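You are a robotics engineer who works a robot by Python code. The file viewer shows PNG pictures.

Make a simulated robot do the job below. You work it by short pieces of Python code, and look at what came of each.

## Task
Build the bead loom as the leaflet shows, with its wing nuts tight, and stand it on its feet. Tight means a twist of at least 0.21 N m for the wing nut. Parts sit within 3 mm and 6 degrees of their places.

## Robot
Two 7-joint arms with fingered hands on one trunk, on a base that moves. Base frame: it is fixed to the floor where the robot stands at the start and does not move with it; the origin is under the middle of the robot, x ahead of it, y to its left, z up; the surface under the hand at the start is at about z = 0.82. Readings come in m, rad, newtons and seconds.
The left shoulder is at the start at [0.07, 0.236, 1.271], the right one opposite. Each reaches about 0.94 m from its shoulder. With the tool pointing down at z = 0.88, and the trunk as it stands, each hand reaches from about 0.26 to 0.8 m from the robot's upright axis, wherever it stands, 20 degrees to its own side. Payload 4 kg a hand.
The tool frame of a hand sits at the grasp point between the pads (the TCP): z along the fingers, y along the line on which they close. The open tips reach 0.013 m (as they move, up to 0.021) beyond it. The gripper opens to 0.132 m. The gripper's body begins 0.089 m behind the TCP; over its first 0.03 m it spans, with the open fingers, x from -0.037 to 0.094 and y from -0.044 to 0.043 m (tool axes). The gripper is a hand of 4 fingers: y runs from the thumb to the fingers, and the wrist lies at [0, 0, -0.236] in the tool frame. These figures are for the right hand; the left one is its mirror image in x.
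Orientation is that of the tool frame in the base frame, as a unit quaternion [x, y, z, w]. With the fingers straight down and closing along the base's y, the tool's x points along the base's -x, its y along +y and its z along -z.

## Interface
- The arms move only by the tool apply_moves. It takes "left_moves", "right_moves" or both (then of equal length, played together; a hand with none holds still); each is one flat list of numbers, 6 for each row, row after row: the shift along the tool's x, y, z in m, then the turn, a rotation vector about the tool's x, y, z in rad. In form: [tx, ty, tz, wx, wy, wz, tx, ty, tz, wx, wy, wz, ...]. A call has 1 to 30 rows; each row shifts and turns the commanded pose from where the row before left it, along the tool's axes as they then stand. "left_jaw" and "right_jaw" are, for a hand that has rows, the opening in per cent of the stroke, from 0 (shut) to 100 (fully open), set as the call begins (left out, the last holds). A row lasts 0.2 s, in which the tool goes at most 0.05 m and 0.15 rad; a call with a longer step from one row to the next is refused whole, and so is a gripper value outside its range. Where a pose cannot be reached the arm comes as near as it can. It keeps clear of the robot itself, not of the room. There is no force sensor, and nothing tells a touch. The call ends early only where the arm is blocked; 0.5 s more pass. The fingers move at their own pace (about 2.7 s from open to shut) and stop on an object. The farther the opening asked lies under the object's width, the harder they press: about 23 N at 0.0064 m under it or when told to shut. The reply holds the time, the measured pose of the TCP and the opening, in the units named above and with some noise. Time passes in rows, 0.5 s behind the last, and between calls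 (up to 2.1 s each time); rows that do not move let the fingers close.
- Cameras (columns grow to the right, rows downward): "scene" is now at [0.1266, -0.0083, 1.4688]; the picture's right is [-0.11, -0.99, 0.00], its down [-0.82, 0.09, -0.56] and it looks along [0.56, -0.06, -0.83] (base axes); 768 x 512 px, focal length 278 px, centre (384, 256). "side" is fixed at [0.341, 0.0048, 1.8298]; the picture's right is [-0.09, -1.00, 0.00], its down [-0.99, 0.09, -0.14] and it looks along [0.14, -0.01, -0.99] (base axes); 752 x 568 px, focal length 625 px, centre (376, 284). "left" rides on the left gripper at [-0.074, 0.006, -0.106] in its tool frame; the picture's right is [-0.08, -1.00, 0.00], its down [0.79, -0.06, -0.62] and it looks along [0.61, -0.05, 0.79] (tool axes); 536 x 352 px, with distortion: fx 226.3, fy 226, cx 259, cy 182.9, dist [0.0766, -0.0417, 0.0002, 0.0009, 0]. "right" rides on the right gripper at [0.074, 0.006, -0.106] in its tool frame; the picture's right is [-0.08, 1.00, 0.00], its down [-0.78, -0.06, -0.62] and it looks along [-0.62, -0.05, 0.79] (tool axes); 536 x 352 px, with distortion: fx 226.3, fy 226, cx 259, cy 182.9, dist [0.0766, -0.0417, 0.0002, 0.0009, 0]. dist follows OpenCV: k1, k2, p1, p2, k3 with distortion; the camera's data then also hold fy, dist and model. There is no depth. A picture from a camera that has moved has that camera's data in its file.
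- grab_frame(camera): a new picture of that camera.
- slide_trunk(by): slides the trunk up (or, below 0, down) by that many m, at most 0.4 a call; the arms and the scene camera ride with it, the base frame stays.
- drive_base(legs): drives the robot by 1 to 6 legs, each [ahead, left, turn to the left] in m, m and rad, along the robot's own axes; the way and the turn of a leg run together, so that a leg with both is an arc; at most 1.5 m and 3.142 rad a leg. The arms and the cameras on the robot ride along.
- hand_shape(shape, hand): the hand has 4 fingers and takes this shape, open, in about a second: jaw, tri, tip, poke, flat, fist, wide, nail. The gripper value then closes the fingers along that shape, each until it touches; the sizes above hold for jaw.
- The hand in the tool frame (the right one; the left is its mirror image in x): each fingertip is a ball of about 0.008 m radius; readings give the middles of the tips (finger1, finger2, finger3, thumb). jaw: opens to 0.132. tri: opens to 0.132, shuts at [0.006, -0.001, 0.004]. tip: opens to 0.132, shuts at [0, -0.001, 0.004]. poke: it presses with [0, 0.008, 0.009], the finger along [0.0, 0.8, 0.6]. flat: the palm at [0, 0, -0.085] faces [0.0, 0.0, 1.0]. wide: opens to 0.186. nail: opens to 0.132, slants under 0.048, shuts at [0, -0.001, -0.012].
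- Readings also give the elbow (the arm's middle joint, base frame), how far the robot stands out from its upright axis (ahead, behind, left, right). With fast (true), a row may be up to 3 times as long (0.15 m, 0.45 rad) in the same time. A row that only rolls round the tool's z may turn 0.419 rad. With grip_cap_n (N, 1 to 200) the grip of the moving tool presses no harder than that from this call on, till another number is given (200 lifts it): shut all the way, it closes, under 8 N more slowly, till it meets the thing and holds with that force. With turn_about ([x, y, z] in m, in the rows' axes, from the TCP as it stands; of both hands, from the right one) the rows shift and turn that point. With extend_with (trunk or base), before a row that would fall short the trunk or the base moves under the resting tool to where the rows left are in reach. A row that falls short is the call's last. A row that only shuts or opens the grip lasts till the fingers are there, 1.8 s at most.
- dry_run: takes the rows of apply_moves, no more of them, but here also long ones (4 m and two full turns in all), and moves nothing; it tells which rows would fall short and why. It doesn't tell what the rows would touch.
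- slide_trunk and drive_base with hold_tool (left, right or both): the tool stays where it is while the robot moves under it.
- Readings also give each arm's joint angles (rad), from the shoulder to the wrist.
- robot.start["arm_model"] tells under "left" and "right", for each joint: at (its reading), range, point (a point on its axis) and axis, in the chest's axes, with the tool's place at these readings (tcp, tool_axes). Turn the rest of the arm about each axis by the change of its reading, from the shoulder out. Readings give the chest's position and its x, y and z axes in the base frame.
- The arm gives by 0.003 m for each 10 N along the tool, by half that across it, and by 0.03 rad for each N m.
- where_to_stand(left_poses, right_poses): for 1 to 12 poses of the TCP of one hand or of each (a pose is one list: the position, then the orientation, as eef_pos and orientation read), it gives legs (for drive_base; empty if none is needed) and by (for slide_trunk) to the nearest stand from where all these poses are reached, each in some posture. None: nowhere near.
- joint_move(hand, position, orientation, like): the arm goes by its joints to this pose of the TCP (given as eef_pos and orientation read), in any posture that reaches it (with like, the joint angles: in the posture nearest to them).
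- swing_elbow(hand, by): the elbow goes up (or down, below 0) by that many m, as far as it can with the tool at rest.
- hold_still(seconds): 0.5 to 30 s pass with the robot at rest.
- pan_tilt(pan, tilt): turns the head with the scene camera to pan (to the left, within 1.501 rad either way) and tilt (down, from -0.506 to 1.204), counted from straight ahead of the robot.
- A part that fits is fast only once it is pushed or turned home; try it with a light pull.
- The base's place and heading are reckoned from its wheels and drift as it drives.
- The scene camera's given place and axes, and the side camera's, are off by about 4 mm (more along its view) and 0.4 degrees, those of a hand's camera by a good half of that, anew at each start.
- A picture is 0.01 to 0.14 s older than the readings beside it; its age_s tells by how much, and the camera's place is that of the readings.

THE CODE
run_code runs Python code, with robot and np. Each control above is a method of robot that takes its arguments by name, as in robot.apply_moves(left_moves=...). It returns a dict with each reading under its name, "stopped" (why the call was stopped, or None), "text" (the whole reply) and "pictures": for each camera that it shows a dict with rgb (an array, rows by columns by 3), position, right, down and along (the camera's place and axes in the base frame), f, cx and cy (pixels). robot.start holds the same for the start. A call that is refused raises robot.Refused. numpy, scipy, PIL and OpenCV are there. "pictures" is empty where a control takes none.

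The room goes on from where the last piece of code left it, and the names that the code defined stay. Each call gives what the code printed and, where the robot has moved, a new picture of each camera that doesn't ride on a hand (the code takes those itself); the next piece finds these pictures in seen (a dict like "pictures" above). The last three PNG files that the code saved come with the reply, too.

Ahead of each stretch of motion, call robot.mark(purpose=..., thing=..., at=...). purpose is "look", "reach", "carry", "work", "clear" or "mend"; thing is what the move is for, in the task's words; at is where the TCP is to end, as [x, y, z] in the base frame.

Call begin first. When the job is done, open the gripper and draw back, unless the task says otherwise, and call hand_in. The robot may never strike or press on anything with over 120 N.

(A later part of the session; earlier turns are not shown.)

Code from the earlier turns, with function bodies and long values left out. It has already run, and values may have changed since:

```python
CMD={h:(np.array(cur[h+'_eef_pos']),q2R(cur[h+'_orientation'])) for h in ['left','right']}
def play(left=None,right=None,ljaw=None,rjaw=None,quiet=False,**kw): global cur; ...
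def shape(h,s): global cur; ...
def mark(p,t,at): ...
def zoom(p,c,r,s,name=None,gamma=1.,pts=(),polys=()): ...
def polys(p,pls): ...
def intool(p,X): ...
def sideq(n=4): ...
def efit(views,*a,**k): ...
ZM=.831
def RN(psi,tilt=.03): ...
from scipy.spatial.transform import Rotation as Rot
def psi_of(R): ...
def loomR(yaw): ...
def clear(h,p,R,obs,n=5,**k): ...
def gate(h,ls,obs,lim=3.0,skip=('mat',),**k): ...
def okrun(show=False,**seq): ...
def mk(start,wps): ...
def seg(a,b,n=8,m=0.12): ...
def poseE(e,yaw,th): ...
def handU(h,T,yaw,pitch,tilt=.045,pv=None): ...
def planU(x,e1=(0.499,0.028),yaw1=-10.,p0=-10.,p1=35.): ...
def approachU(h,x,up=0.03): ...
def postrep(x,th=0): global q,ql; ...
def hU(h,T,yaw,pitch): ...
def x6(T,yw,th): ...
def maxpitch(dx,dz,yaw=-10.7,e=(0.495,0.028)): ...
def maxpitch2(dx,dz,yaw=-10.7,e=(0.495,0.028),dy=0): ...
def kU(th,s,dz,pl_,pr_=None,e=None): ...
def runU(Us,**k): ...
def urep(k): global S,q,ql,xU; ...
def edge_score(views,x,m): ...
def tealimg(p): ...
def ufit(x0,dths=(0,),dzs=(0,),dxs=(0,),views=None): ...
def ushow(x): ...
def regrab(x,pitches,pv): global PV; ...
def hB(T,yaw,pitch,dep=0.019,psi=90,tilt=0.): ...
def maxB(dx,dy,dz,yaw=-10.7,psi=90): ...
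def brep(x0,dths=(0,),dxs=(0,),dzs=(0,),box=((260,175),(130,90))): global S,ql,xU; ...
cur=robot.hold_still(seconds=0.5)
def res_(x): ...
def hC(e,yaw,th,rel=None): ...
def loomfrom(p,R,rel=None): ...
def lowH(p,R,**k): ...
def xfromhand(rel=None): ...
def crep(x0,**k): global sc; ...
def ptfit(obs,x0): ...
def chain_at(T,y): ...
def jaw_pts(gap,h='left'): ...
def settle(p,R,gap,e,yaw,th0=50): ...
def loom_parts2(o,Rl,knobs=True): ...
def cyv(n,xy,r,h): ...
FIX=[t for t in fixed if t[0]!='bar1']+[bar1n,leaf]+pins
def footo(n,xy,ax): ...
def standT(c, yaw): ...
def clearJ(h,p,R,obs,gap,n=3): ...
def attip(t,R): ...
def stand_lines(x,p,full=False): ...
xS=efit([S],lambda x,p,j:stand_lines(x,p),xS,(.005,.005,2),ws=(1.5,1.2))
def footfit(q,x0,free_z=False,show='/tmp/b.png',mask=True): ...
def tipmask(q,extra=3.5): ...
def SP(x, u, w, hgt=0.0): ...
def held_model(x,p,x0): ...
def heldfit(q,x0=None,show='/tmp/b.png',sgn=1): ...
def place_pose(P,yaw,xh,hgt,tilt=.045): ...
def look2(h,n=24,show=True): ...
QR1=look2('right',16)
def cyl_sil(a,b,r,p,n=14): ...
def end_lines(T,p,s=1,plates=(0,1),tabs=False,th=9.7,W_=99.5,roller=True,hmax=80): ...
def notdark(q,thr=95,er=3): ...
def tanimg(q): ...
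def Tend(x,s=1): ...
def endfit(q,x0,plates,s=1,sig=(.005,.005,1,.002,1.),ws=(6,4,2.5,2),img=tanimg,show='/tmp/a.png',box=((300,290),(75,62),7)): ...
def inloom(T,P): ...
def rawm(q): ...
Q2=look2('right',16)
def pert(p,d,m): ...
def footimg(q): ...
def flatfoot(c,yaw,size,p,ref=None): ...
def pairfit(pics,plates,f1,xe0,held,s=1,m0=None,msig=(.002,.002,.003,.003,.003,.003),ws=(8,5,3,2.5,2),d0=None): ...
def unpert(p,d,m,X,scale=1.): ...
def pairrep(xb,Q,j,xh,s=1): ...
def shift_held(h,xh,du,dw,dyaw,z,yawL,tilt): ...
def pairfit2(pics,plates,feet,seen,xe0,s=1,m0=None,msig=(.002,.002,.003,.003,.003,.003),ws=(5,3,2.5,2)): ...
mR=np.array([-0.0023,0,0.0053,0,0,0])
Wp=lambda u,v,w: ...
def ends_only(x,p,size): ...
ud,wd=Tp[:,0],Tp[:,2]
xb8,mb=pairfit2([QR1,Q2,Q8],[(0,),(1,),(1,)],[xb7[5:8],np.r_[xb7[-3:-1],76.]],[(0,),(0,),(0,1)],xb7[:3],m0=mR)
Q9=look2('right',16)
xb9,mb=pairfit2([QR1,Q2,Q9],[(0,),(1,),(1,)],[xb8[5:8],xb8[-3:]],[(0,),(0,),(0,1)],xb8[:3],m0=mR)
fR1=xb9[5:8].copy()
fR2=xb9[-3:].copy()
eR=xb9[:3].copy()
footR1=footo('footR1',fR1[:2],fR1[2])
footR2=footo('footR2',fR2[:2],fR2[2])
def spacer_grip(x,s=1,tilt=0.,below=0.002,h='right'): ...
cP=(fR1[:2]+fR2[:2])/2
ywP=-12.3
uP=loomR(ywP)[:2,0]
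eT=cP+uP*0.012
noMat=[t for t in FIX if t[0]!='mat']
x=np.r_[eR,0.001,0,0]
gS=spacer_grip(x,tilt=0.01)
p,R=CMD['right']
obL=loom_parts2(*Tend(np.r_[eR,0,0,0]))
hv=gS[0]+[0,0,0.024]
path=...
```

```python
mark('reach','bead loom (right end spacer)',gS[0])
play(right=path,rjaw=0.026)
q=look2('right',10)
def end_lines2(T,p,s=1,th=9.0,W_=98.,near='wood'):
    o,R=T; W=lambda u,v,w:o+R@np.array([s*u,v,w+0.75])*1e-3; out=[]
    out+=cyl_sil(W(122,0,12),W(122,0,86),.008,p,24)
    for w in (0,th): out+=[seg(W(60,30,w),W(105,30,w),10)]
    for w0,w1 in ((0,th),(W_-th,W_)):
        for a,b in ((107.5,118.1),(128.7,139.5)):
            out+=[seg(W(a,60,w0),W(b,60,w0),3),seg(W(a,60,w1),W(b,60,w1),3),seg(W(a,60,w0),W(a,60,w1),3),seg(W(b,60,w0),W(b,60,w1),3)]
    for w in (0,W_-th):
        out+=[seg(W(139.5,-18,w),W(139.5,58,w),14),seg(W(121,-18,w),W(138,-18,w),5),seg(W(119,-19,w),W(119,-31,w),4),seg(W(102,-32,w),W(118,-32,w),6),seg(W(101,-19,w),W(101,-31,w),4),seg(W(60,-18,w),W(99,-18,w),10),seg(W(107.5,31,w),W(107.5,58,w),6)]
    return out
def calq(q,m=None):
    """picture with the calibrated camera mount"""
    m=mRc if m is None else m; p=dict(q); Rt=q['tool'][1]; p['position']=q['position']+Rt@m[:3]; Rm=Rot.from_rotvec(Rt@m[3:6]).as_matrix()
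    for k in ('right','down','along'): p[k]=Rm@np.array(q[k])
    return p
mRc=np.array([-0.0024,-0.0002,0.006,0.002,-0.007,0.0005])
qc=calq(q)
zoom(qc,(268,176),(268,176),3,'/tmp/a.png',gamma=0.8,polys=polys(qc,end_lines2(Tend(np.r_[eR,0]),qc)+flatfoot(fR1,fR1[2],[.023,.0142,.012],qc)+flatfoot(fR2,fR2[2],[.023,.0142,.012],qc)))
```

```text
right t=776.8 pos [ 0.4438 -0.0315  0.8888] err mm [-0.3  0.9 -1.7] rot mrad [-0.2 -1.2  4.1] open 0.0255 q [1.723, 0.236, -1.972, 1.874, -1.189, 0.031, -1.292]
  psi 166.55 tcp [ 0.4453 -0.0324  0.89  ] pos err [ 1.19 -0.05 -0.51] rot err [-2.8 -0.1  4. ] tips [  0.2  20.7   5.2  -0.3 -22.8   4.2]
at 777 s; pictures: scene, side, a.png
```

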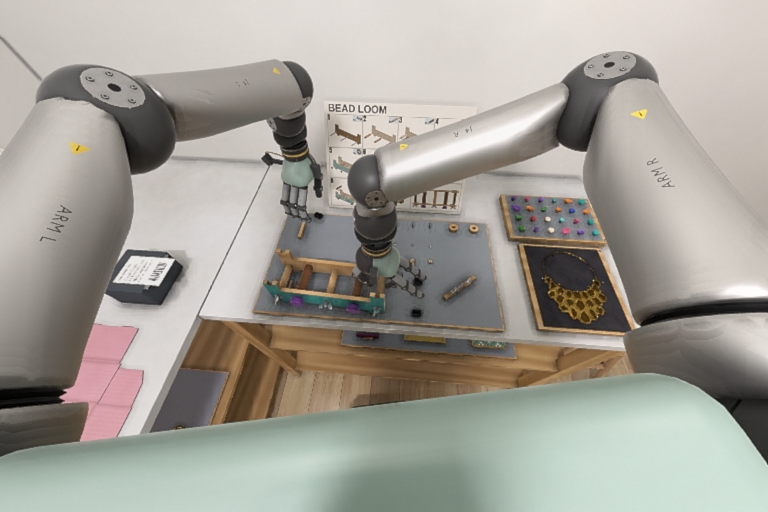

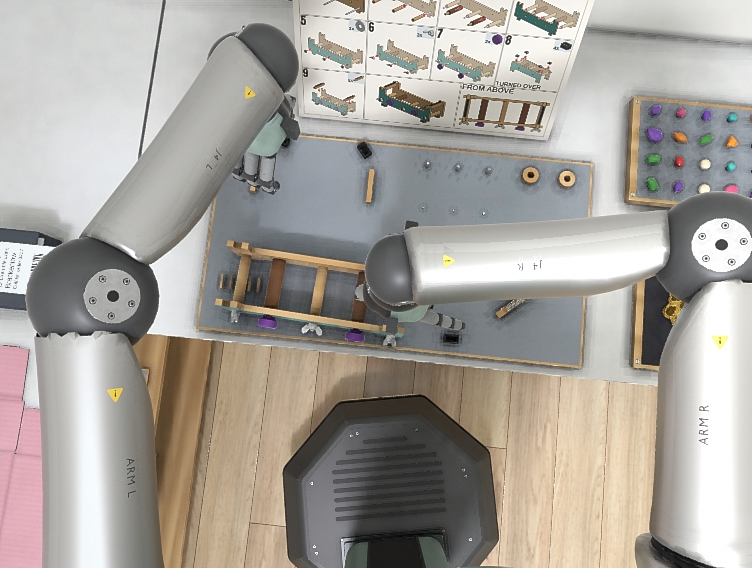

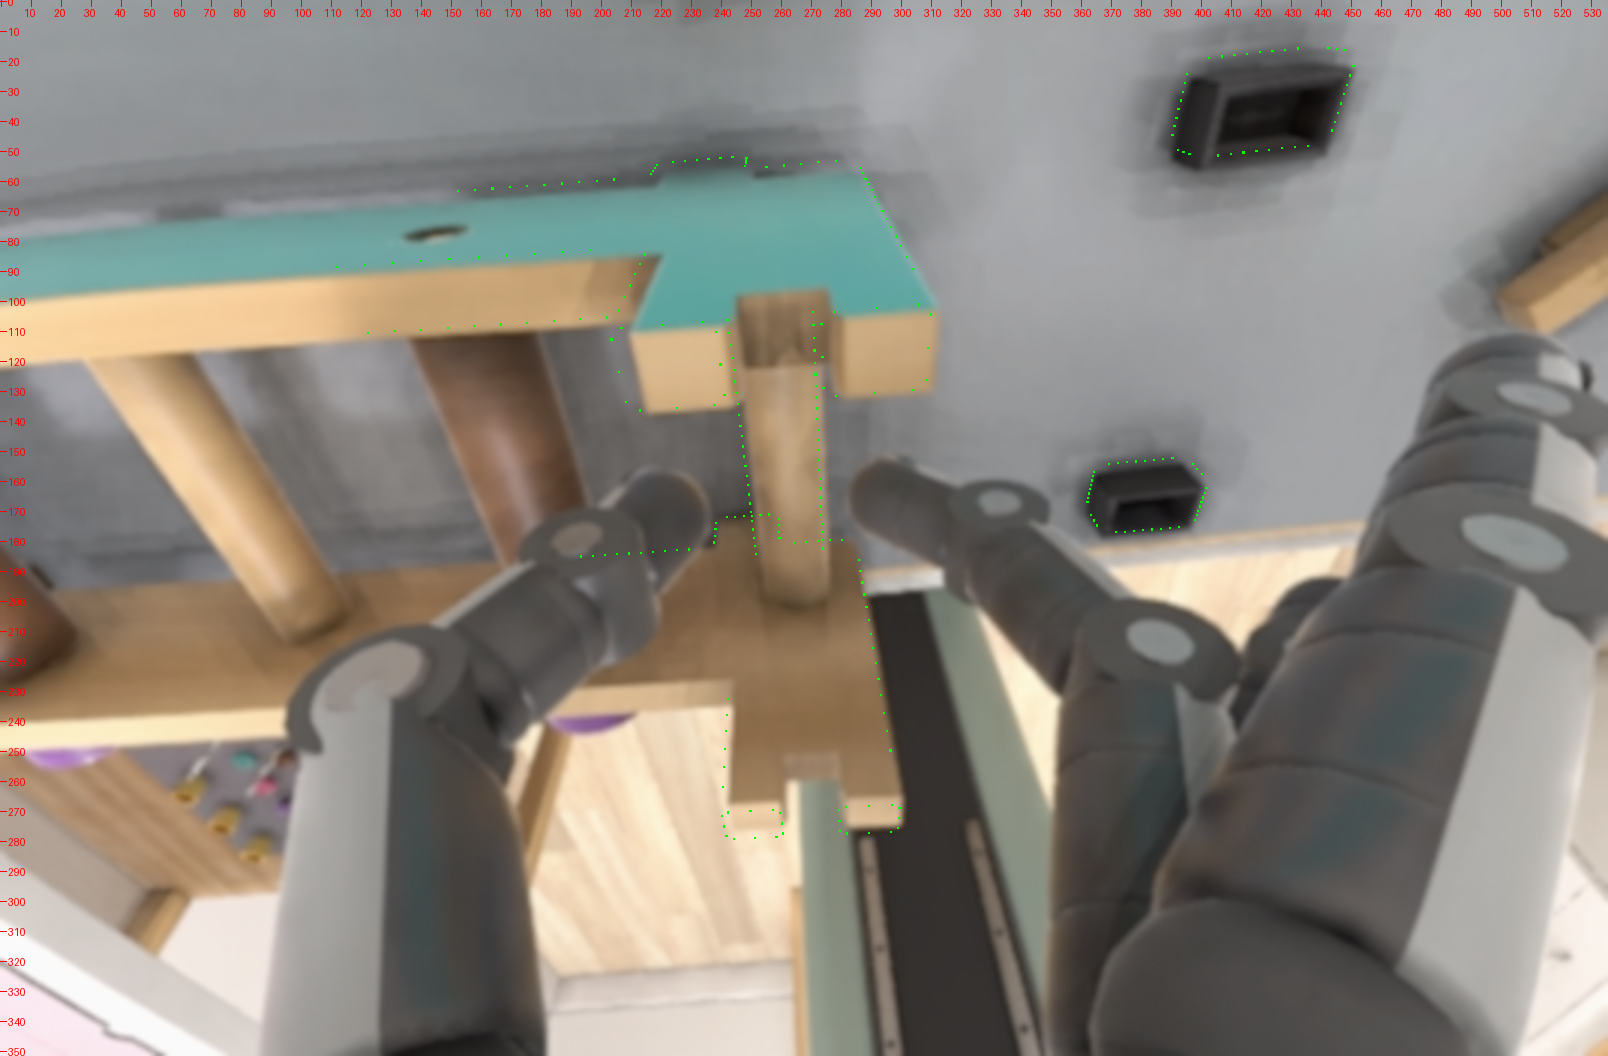

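```python
QH=look2('right',16); qc=calq(QH)
def camfit(qc,xe,feet,ws=(8,5,3,2.5,2),dsig=(.003,.003,.003,.005,.005,.005),s=1,lines=None,x0=None):
    V=[rawm(qc),footimg(qc)]; lines=lines or end_lines2
    if x0 is None: x0=np.r_[np.zeros(6),9.,98.,np.ravel(feet),.023,.0142,.012]
    sig=np.r_[dsig,.2,.3,np.tile([.003,.003,3],len(feet)),.0003,.0003,.0002]
    def m(x,p,j):
        f=pert(p,x[:6],np.zeros(6))
        if j==0: L=lines(Tend(xe,s),p,s,th=x[6],W_=x[7])
        else: L=sum([flatfoot(x[8+3*k:10+3*k],x[10+3*k],x[-3:],p,feet[k]) for k in range(len(feet))],[])
        return [f(a) for a in L]
    x=efit(V,m,x0,sig,ws=ws,verbose=False); T=Tend(xe,s)
    print('cam',(x[:6]*1e3).round(1),'th,W',x[6:8].round(2),'size',(x[-3:]*1e3).round(2))
    for k in range(len(feet)): print('  foot',inloom(T,np.r_[x[8+3*k:10+3*k],ZM+.006]),x[10+3*k].round(2))
    if len(feet)==2: dv=x[8:10]-x[11:13]; print('  plates',round(x[7]-x[6],2),'feet',round(np.linalg.norm(dv)*1e3,2),'line',round(np.degrees(np.arctan2(dv[1],dv[0])),2))
    return x,m
xc,mc=camfit(qc,np.r_[eR,0],[fR1,fR2],x0=np.r_[0.002,0,0,0,0,0,9,98,fR1,fR2,.023,.0142,.012])
zoom(qc,(330,150),(140,140),4,'/tmp/a.png',gamma=0.8,polys=polys(qc,mc(xc,qc,0)+mc(xc,qc,1)))
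```

```text
psi 166.55 tcp [ 0.4453 -0.0324  0.89  ] pos err [ 1.19 -0.05 -0.51] rot err [-2.8 -0.1  4. ] tips [  0.2  20.7   5.2  -0.3 -22.8   4.2]
cam [ 2.   0.8  2.2 -0.  -8.5  1.4] th,W [ 9.08 97.  ] size [23.12 14.61 11.9 ]
  foot [215.48 -26.    -0.38] 76.93
  foot [216.74 -26.    88.39] 78.02
  plates 87.92 feet 88.78 line -12.87
at 777 s; pictures: a.png
```

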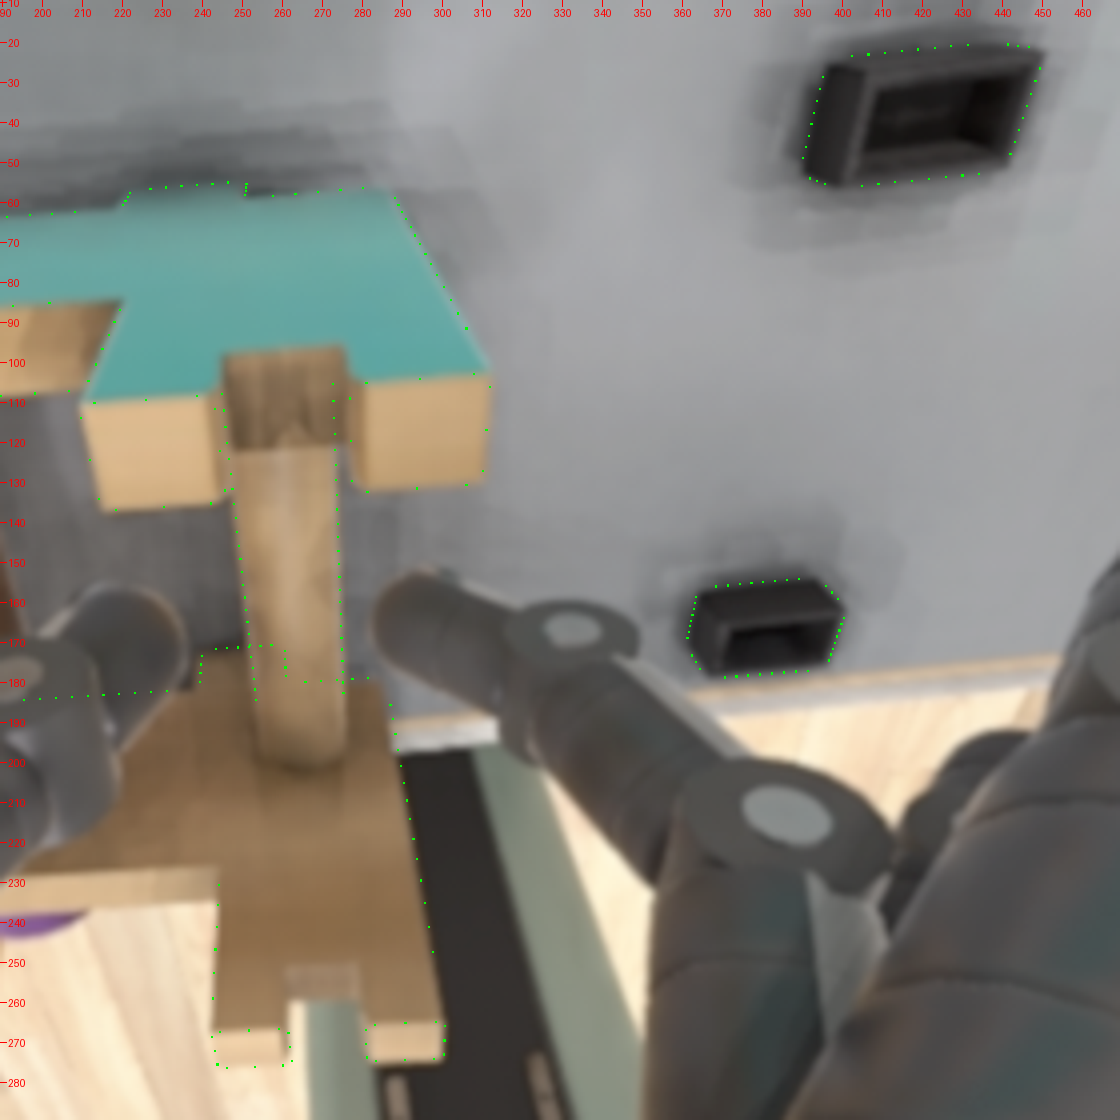

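```python
f=pert(qc,xc[:6],np.zeros(6)); o,R_=Tend(np.r_[eR,0]); cs=f((o+R_@[0.122,0,0.04975])[None])[0]
print('spacer in tool',(intool(QH,cs)*1e3).round(2))
d=intool(QH,cs)-np.array([0,-0.0012,0.0025])
p,R=CMD['right']; pg=p+R@d; print(pg,gS[0])
pg[2]=max(pg[2],gS[0][2]-0.001); pg[2]=min(pg[2],gS[0][2]+0.0005)
path=mk(CMD['right'],[(pg+[0,0,0.008],R,0.008),(pg,R,0.004)])
assert okrun(right=path)
play(right=path,rjaw=0.024)
q=look2('right',10); qc=calq(q)
zoom(qc,(268,176),(268,176),3,'/tmp/a.png',gamma=0.8,polys=polys(qc,[f(a) for a in end_lines2(Tend(np.r_[eR,0]),qc)]))
print('tip heights',((q['tool'][0]+q['tips']@q['tool'][1].T)[:,2]-ZM).round(4))
```

```text
spacer in tool [-3.99  0.57 29.16]
[ 0.4397 -0.0334  0.8639] [ 0.4441 -0.0324  0.8665]
right t=778.2 pos [ 0.44   -0.0321  0.8655] err mm [ 0.3  1.3 -0. ] rot mrad [-0.2 -1.2  4.1] open 0.0242 q [1.689, 0.222, -2.018, 1.859, -1.145, -0.007, -1.297]
  psi 166.46 tcp [ 0.4415 -0.0324  0.8646] pos err [ 1.82  1.01 -0.95] rot err [-1.7  0.5  2.4] tips [ -1.   20.5   4.9  -0.2 -22.1   2.7]
tip heights [0.0471 0.0289 0.0485 0.0306]
at 778 s; pictures: scene, side, a.png
```

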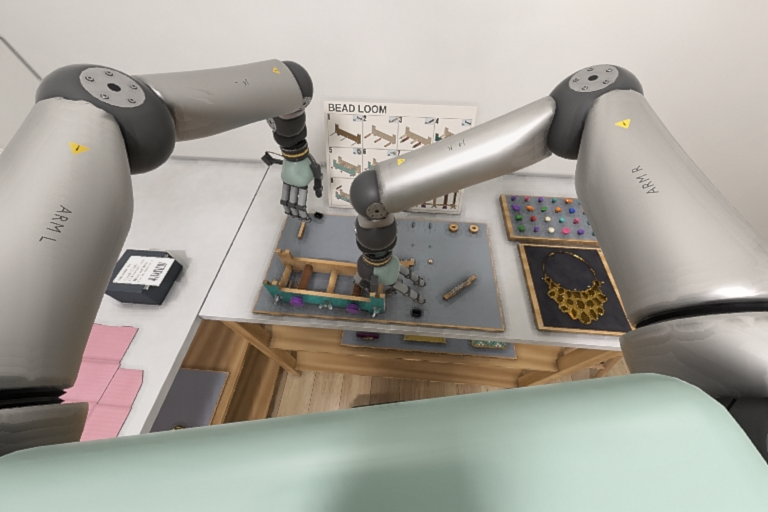

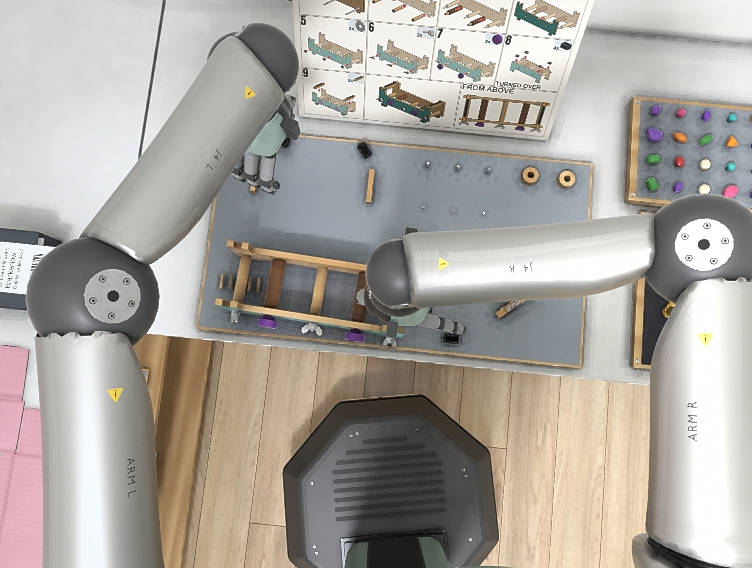

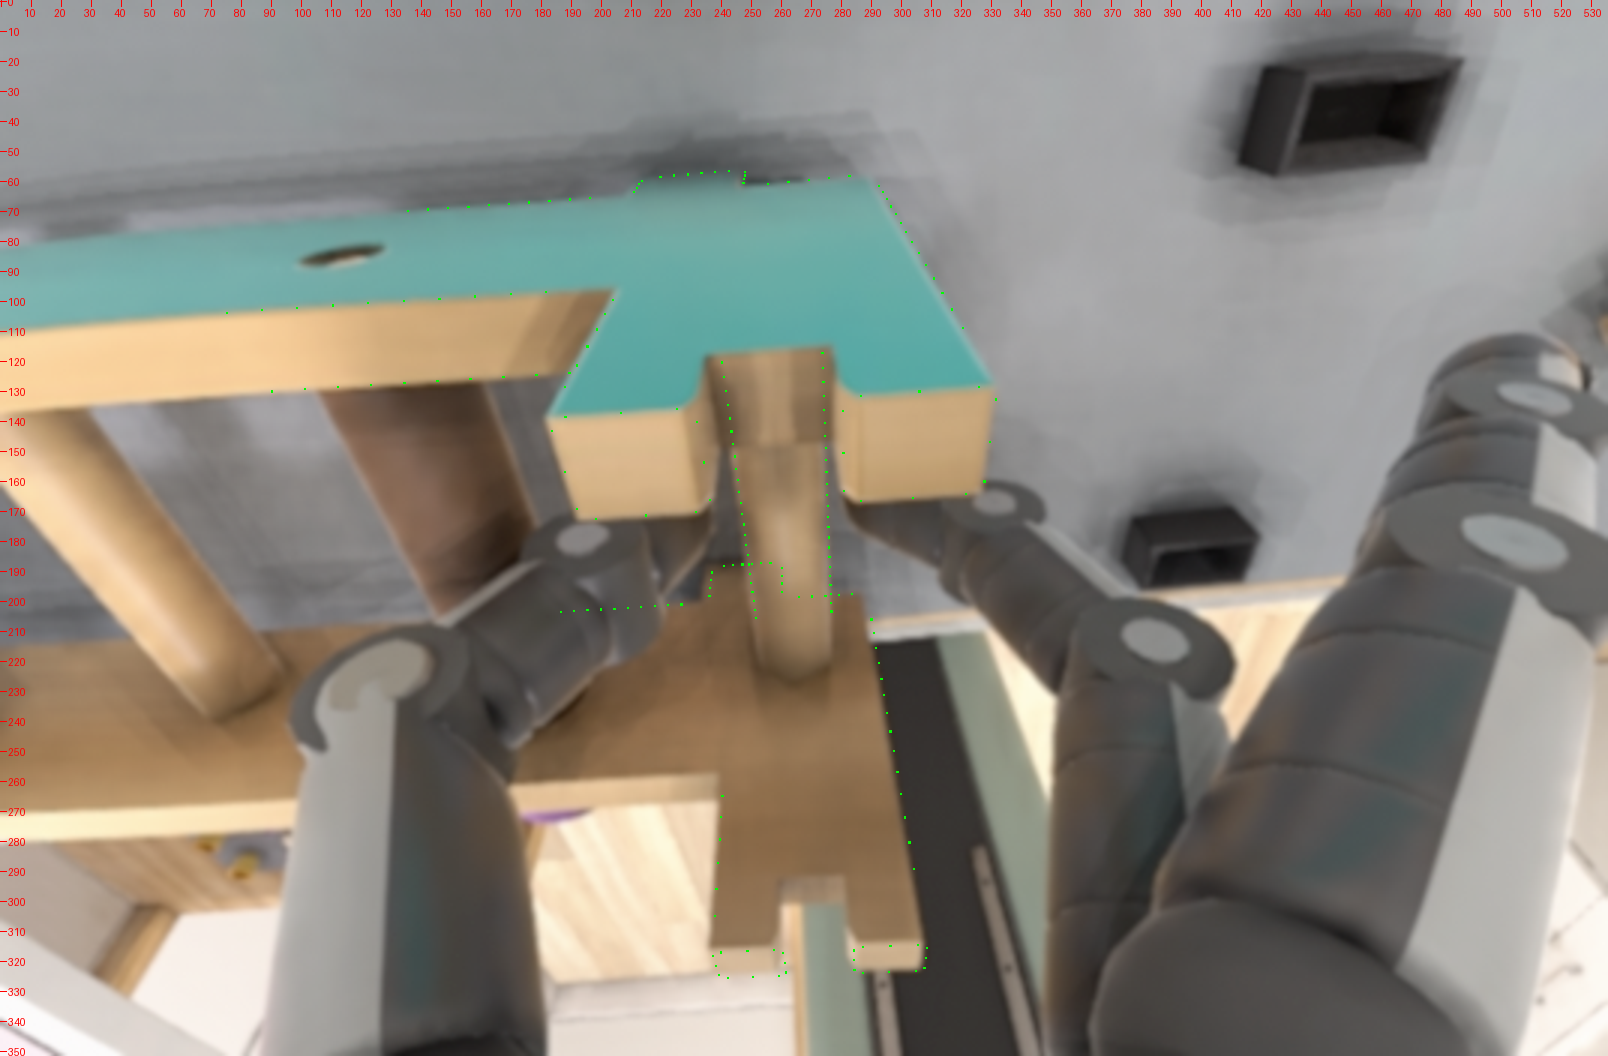

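```python
p,R=CMD['right']; pn=p+R@np.array([0,0.0009,0])+[0,0,0.0014]
play(right=[(pn,R)]*2,rjaw=0.0,grip_cap_n=6)
print(cur['right_fingertips'])
q=look2('right',10); qc=calq(q)
zoom(qc,(268,176),(268,176),3,'/tmp/a.png',gamma=0.8,polys=polys(qc,[f(a) for a in end_lines2(Tend(np.r_[eR,0]),qc)]))
```

```text
right t=779.1 pos [ 0.4386 -0.0328  0.8668] err mm [-0.9  1.5 -0.1] rot mrad [-0.4 -3.1  4.1] open 0.0064 q [1.693, 0.223, -2.014, 1.866, -1.148, -0.005, -1.292]
[[0.0235, 0.1015, -0.0123], [0.0, 0.0129, 0.0067], [-0.0235, 0.1036, -0.0137], [0.0, -0.0152, 0.0038]]
  psi 166.53 tcp [ 0.4399 -0.0332  0.8687] pos err [0.43 1.07 1.79] rot err [ 0.3 -3.1  3.7] tips [  0.   12.9   6.7   0.  -15.2   3.8]
at 779 s; pictures: scene, side, a.png
```

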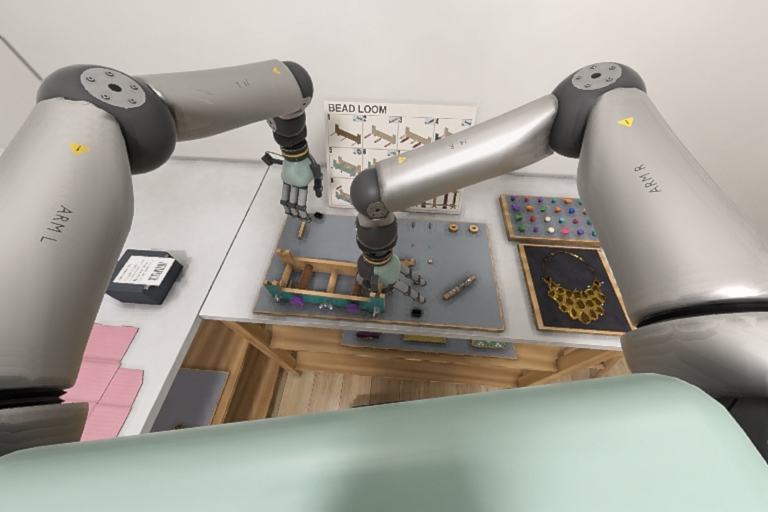

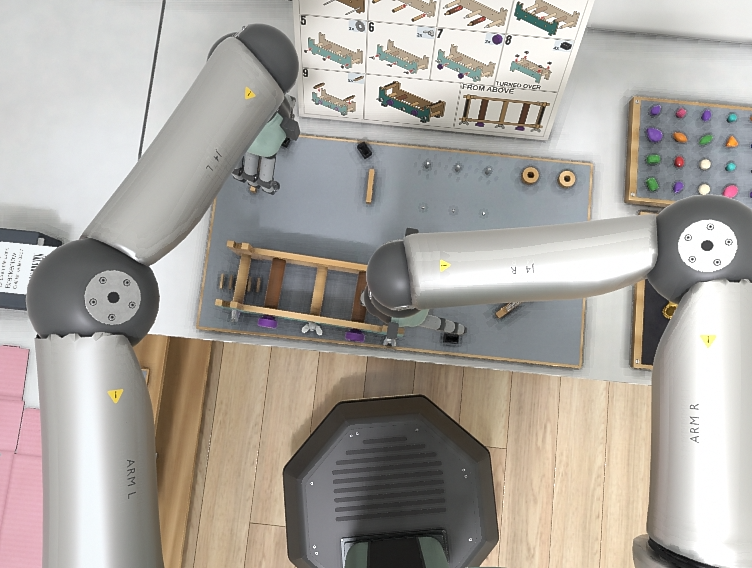

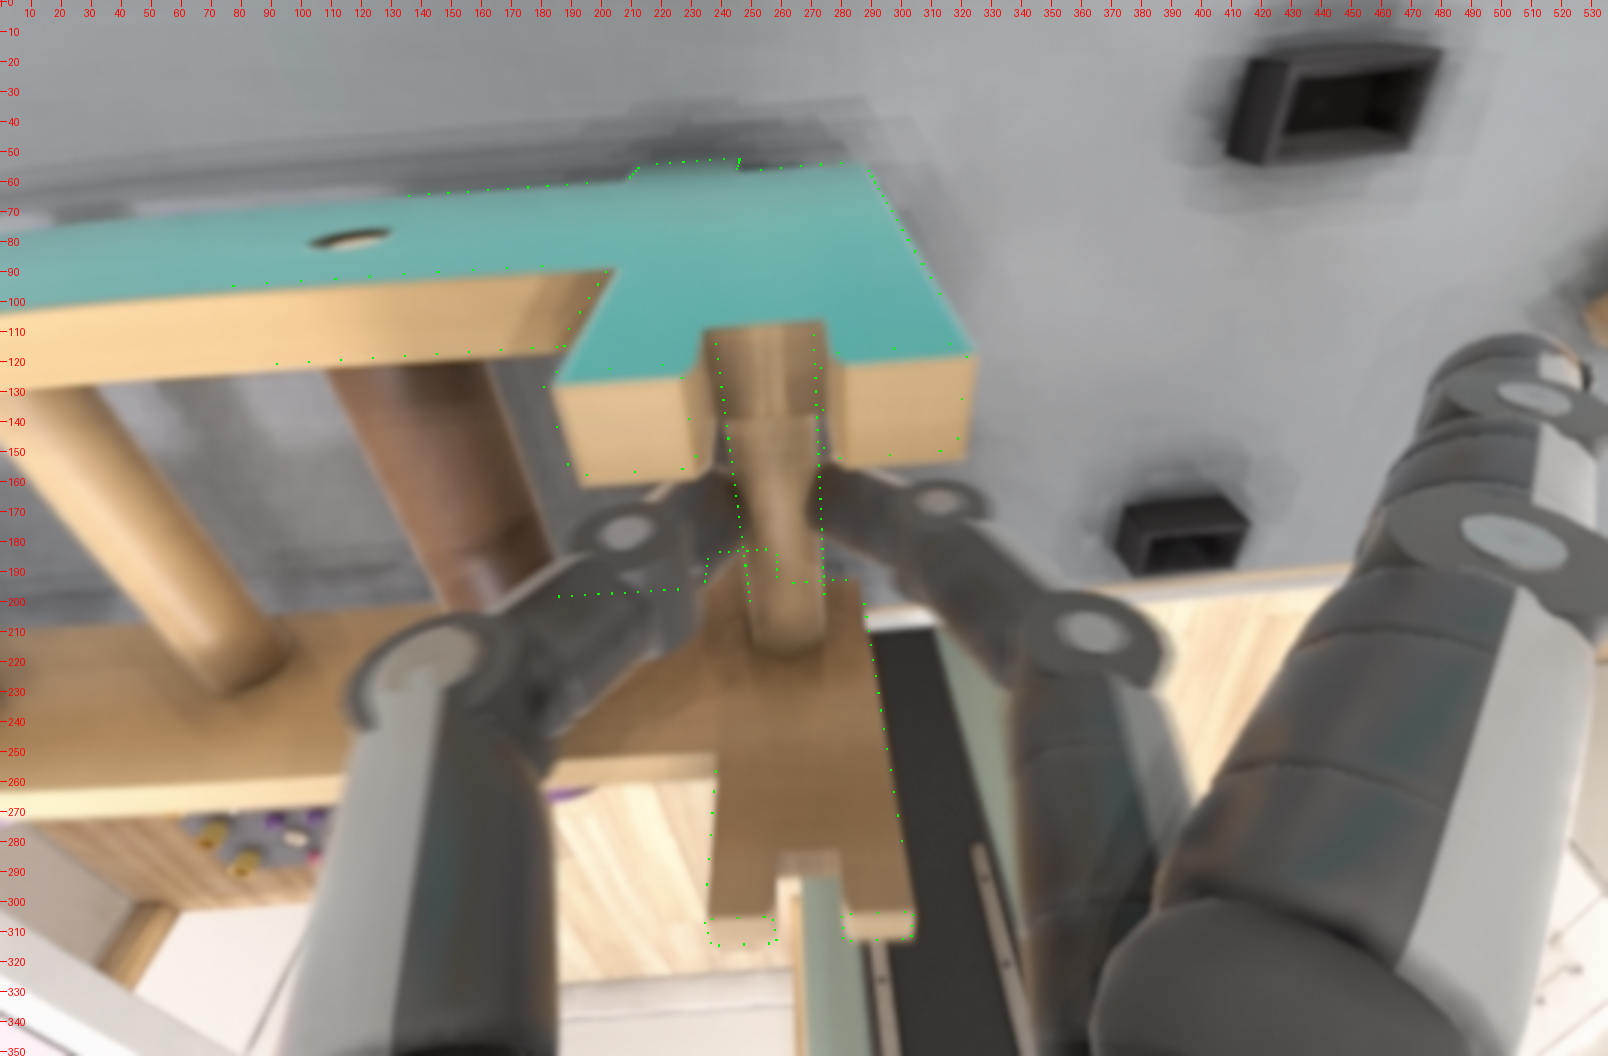

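```python
def relpose(H,T): return T[1].T@(H[0]-T[0]),T[1].T@H[1]
def handat(x,rel,s=1):
    o,R=Tend(x,s); return o+R@rel[0],R@rel[1]
def xlift(e,yaw,dz): return np.r_[e[:2],yaw,dz,np.arcsin(dz/0.241),0]
relR=relpose(CMD['right'],Tend(xlift(eR,eR[2],0)))
u0=loomR(eR[2])[:2,0]; dE=eT-eR[:2]; print(dE,dE@u0)
wps=[handat(xlift(eR[:2]-u0*0.001,eR[2],0.007),relR)+(0.003,),handat(xlift(eR[:2]+dE*0.05,eR[2]+0.05,0.017),relR)+(0.005,),handat(xlift(eR[:2]+dE*0.66,eR[2]+0.95,0.018),relR)+(0.009,)]
path=mk(CMD['right'],wps)
gate('right',path,noMat+[footR1,footR2],gap=0.013,spare=0.08)
assert okrun(right=path)
mark('carry','bead loom',handat(xlift(eT,ywP,0.002),relR)[0])
play(right=path)
print(cur['right_fingertips'])
q=look2('right',10); qc=calq(q); xl=xlift(eR[:2]+dE*0.66,eR[2]+0.95,0.018)
zoom(qc,(268,176),(268,176),3,'/tmp/a.png',gamma=0.8,polys=polys(qc,[f(a) for a in end_lines2(Tend(xl),qc)]))
```

```text
[-0.0187 -0.1047] 0.1061028105255158
rows 15 worst (np.float64(16.4), 'footR2', [-23.0, 80.0, 3.0])
right t=784.4 pos [ 0.4269 -0.1035  0.8853] err mm [-0.4 -0.4  0.1] rot mrad [-0.1 -3.2  3.6] open 0.0009 q [1.754, 0.358, -2.04, 1.998, -1.215, 0.007, -1.325]
[[0.0232, 0.0855, 0.001], [-0.0002, 0.004, 0.0044], [-0.0226, 0.0793, 0.0036], [0.0001, -0.0083, 0.0032]]
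  psi 167.5 tcp [ 0.4287 -0.1036  0.8848] pos err [ 1.46 -0.41 -0.32] rot err [ 0.6 -3.2  4.2] tips [-0.2  4.   4.4  0.1 -8.3  3.2]
at 784 s; pictures: scene, side, a.png
```

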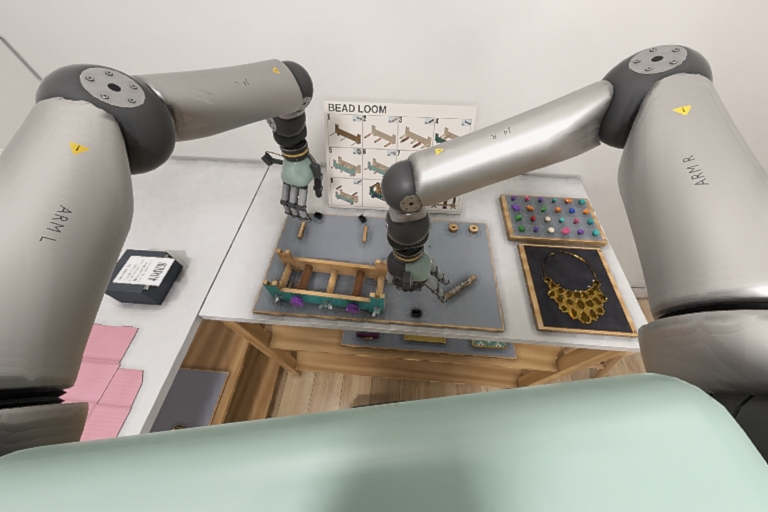

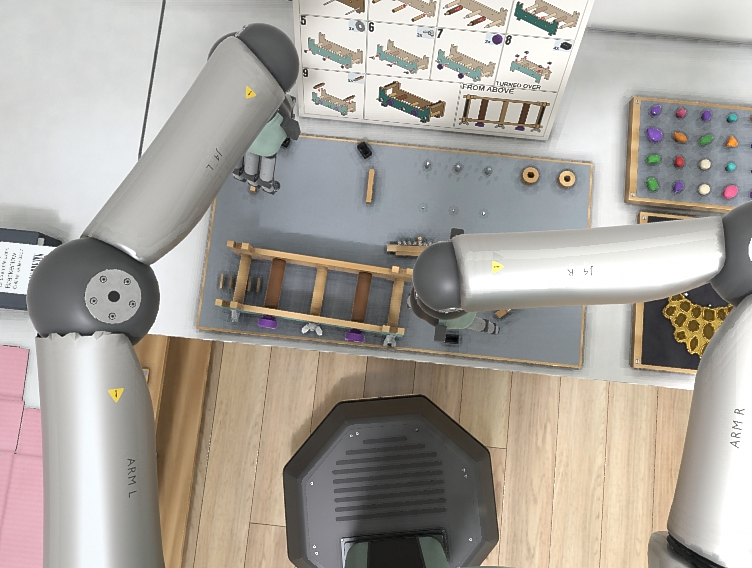

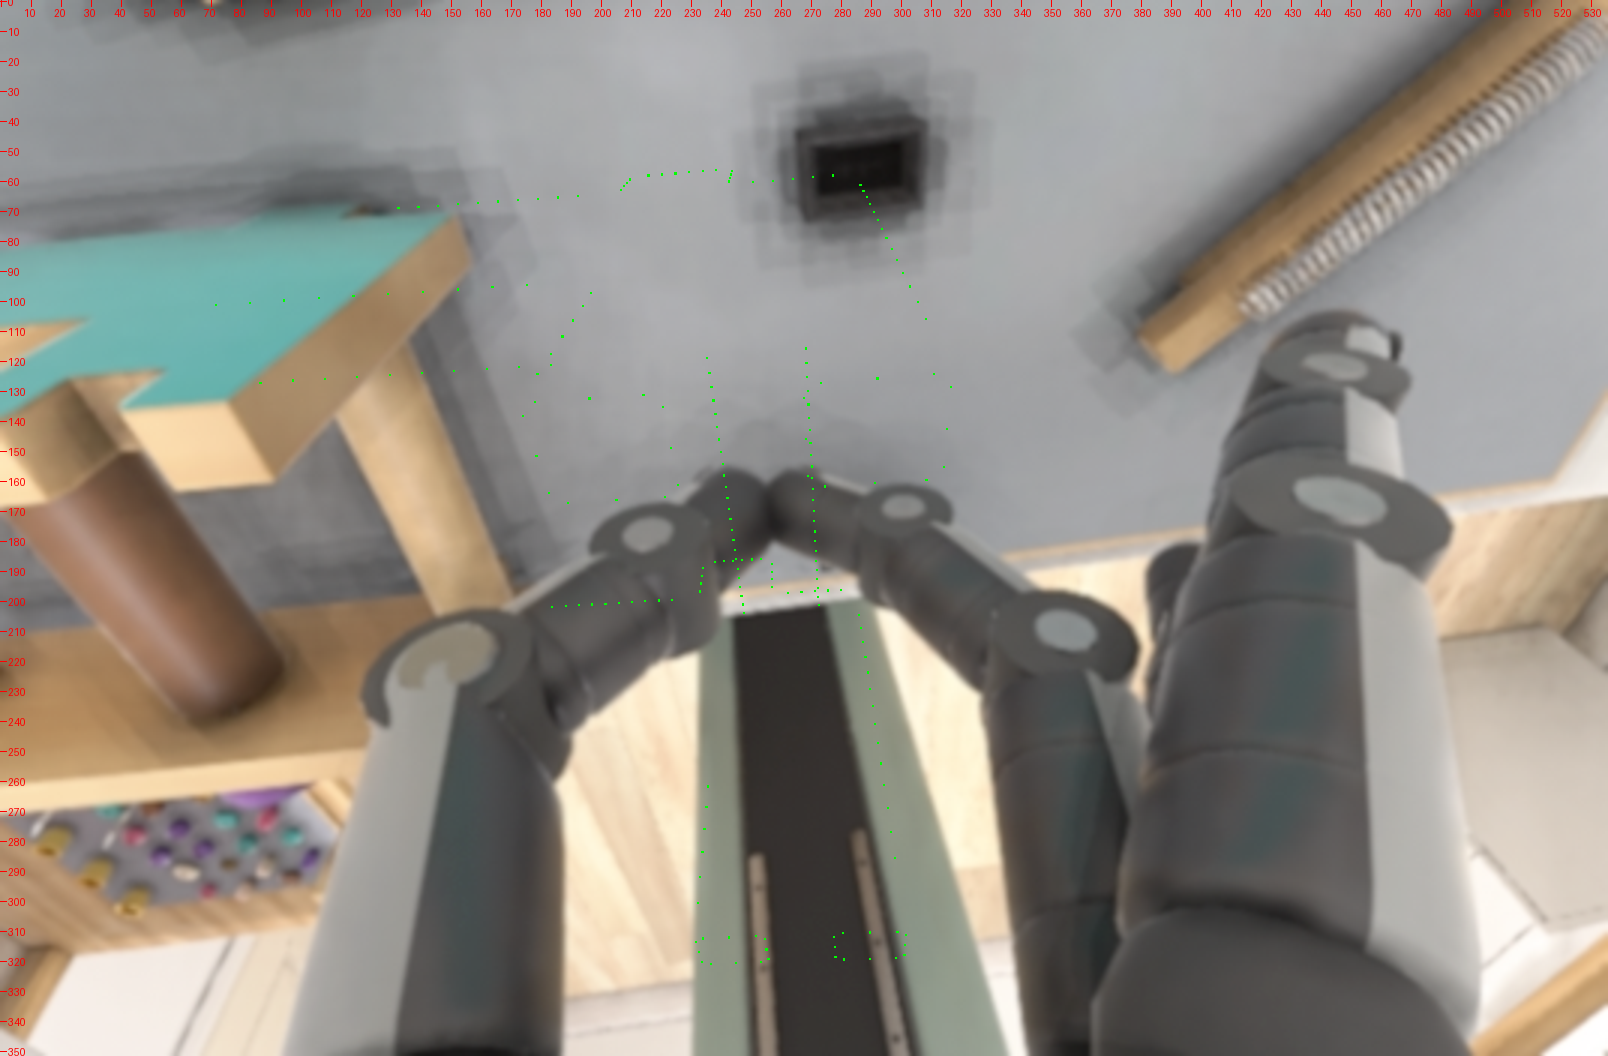

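```python
def cradle(x,lean,zr=-0.015,s=1,yr=-0.002):
    o,R=Tend(x,s); c=o+R@[s*0.122,0,0.0505]
    Rl0=loomR(x[2])@Rot.from_euler('x',90,degrees=True).as_matrix()
    Rh=R@Rl0.T@RN(180+x[2] if s==1 else x[2],-np.radians(lean))
    return c-Rh@np.array([0,yr,zr]),Rh
matO=[t for t in FIX if t[0]=='mat']
x=xlift(eR,eR[2],0); ob=loom_parts2(*Tend(x))
for lean in (8,14,20,26):
    for zr in (-0.015,-0.012):
        g=cradle(x,lean,zr)
        print(lean,zr,'h',round(g[0][2]-ZM,4),'open',clearJ('right',*g,ob+matO,0.021,3),'shut',clearJ('right',*g,ob+matO,0.0,3))
S=sideq(4); xS2=efit([S],lambda x,p,j:stand_lines(x,p),xS,(.005,.005,2),ws=(2,1.5,1.2))
```

```text
8 -0.015 h 0.0169 open [(-0.0, 'roller', 'th.1'), (1.4, 'mat', 'f1.0'), (6.7, 'spacer2', 'th.0')] shut [(-1.9, 'spacer2', 'th.0'), (2.7, 'mat', 'f1.0'), (3.8, 'roller', 'th.1')]
8 -0.012 h 0.0198 open [(1.9, 'roller', 'th.1'), (4.4, 'mat', 'f1.0'), (5.7, 'spacer2', 'th.0')] shut [(-3.2, 'spacer2', 'th.0'), (5.6, 'mat', 'f1.0'), (5.9, 'roller', 'th.1')]
14 -0.015 h 0.017 open [(-0.2, 'mat', 'f1.0'), (3.4, 'roller', 'th.1'), (6.7, 'spacer2', 'th.0')] shut [(-1.9, 'spacer2', 'th.0'), (2.1, 'mat', 'f1.0'), (7.0, 'teal', 'f3.0')]
14 -0.012 h 0.0199 open [(2.7, 'mat', 'f1.0'), (5.3, 'roller', 'th.1'), (5.7, 'spacer2', 'th.0')] shut [(-3.2, 'spacer2', 'th.0'), (5.0, 'mat', 'f1.0'), (7.0, 'teal', 'f3.0')]
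20 -0.015 h 0.0172 open [(-1.6, 'mat', 'f1.0'), (6.4, 'roller', 'th.1'), (6.7, 'spacer2', 'th.0')] shut [(-1.9, 'spacer2', 'th.0'), (1.8, 'mat', 'f1.0'), (6.9, 'teal', 'f3.0')]
20 -0.012 h 0.02 open [(1.2, 'mat', 'f1.0'), (5.7, 'spacer2', 'th.0'), (7.9, 'teal', 'f3.0')] shut [(-3.2, 'spacer2', 'th.0'), (4.6, 'mat', 'f1.0'), (6.9, 'teal', 'f3.0')]
26 -0.015 h 0.0176 open [(-2.7, 'mat', 'f1.0'), (6.7, 'spacer2', 'th.0'), (7.8, 'teal', 'f3.0')] shut [(-1.9, 'spacer2', 'th.0'), (1.7, 'mat', 'f1.0'), (6.7, 'teal', 'f3.0')]
26 -0.012 h 0.0203 open [(-0.0, 'mat', 'f1.0'), (5.7, 'spacer2', 'th.0'), (7.7, 'teal', 'f3.0')] shut [(-3.2, 'spacer2', 'th.0'), (4.4, 'mat', 'f1.0'), (6.9, 'teal', 'f3.0')]
efit [  0.4713   0.0862 -13.8219] sd [ 0.06  0.1  40.2 ] rms px 0.38
at 784 s; pictures: none, as the robot has not moved
```

```python
x=xlift(eR,eR[2],0.001); gC=cradle(x,11,-0.011); zc=gC[1][:,2]
hv=gC[0]-zc*0.052
path=mk(CMD['right'],[(CMD['right'][0]+[0.003,0.015,0.016],RN(167,-0.03),0.02),(hv,gC[1],0.025)])
gate('right',path,obL+noMat+[footR1,footR2],gap=0.0,spare=0.08)
print(clearJ('right',hv,gC[1],obL+noMat,0.132,3))
assert okrun(right=path)
mark('mend','bead loom (right end spacer)',gC[0])
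play(right=path)
shape('right','jaw')
path=[(hv,gC[1])]*3+[(hv+zc*0.002*k,gC[1]) for k in range(1,8)]+[(hv+zc*0.018,gC[1]),(hv+zc*0.021,gC[1])]
play(right=path,rjaw=0.022,grip_cap_n=200)
q=look2('right',10); qc=calq(q)
xc,mc=camfit(qc,np.r_[eR,0],[fR1],x0=np.r_[xc[:6],9,98,fR1,.023,.0142,.012])
f=pert(qc,xc[:6],np.zeros(6)); o,R_=Tend(np.r_[eR,0]); cs=f((o+R_@[0.122,0,0.04975])[None])[0]
print('spacer in tool',(intool(q,cs)*1e3).round(2),cur['right_fingertips'])
zoom(qc,(268,176),(268,176),3,'/tmp/a.png',gamma=0.8,polys=polys(qc,mc(xc,qc,0)+mc(xc,qc,1)))
```

```text
rows 5 worst (np.float64(21.7), 'spacer2', [-0.0, 6.0, 5.0])
[(25.2, 'roller', 'th.0'), (36.0, 'teal', 'th.0'), (36.9, 'wood', 'th.0')]
right t=785.8 pos [ 0.4401 -0.0406  0.9036] err mm [-0.4  0.2 -0.3] rot mrad [-0.6 -2.3  7. ] open 0.0009 q [1.742, 0.445, -1.967, 2.046, -1.033, -0.054, -1.347]
[[0.0229, 0.0748, 0.0059], [0.0004, 0.0705, 0.0069], [-0.0229, 0.0741, 0.0054], [0.0002, -0.0687, 0.0061]] 0.1315 None
right t=791.6 pos [ 0.4405 -0.0361  0.8832] err mm [-0.9  0.9 -0.1] rot mrad [-0.6 -2.3  7. ] open 0.022 q [1.698, 0.426, -1.986, 2.011, -1.011, -0.089, -1.37]
  psi 166.86 tcp [ 0.4419 -0.0365  0.8822] pos err [ 0.44  0.47 -1.03] rot err [-2.7 -2.2  8.8] tips [ -0.2  19.    5.7  -0.2 -19.2   2.7]
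cam [ 3.6  0.2  2.1 -9.8  2.1  4.1] th,W [ 9.   97.77] size [23.32 16.94 12.22]
  foot [216.39 -26.    -1.79] 77.9
spacer in tool [-3.07 -0.33 21.75] [[0.0234, 0.0192, 0.0056], [-0.0002, 0.019, 0.0057], [-0.023, 0.0186, 0.0058], [-0.0002, -0.0192, 0.0027]]
at 792 s; pictures: scene, side, a.png
```

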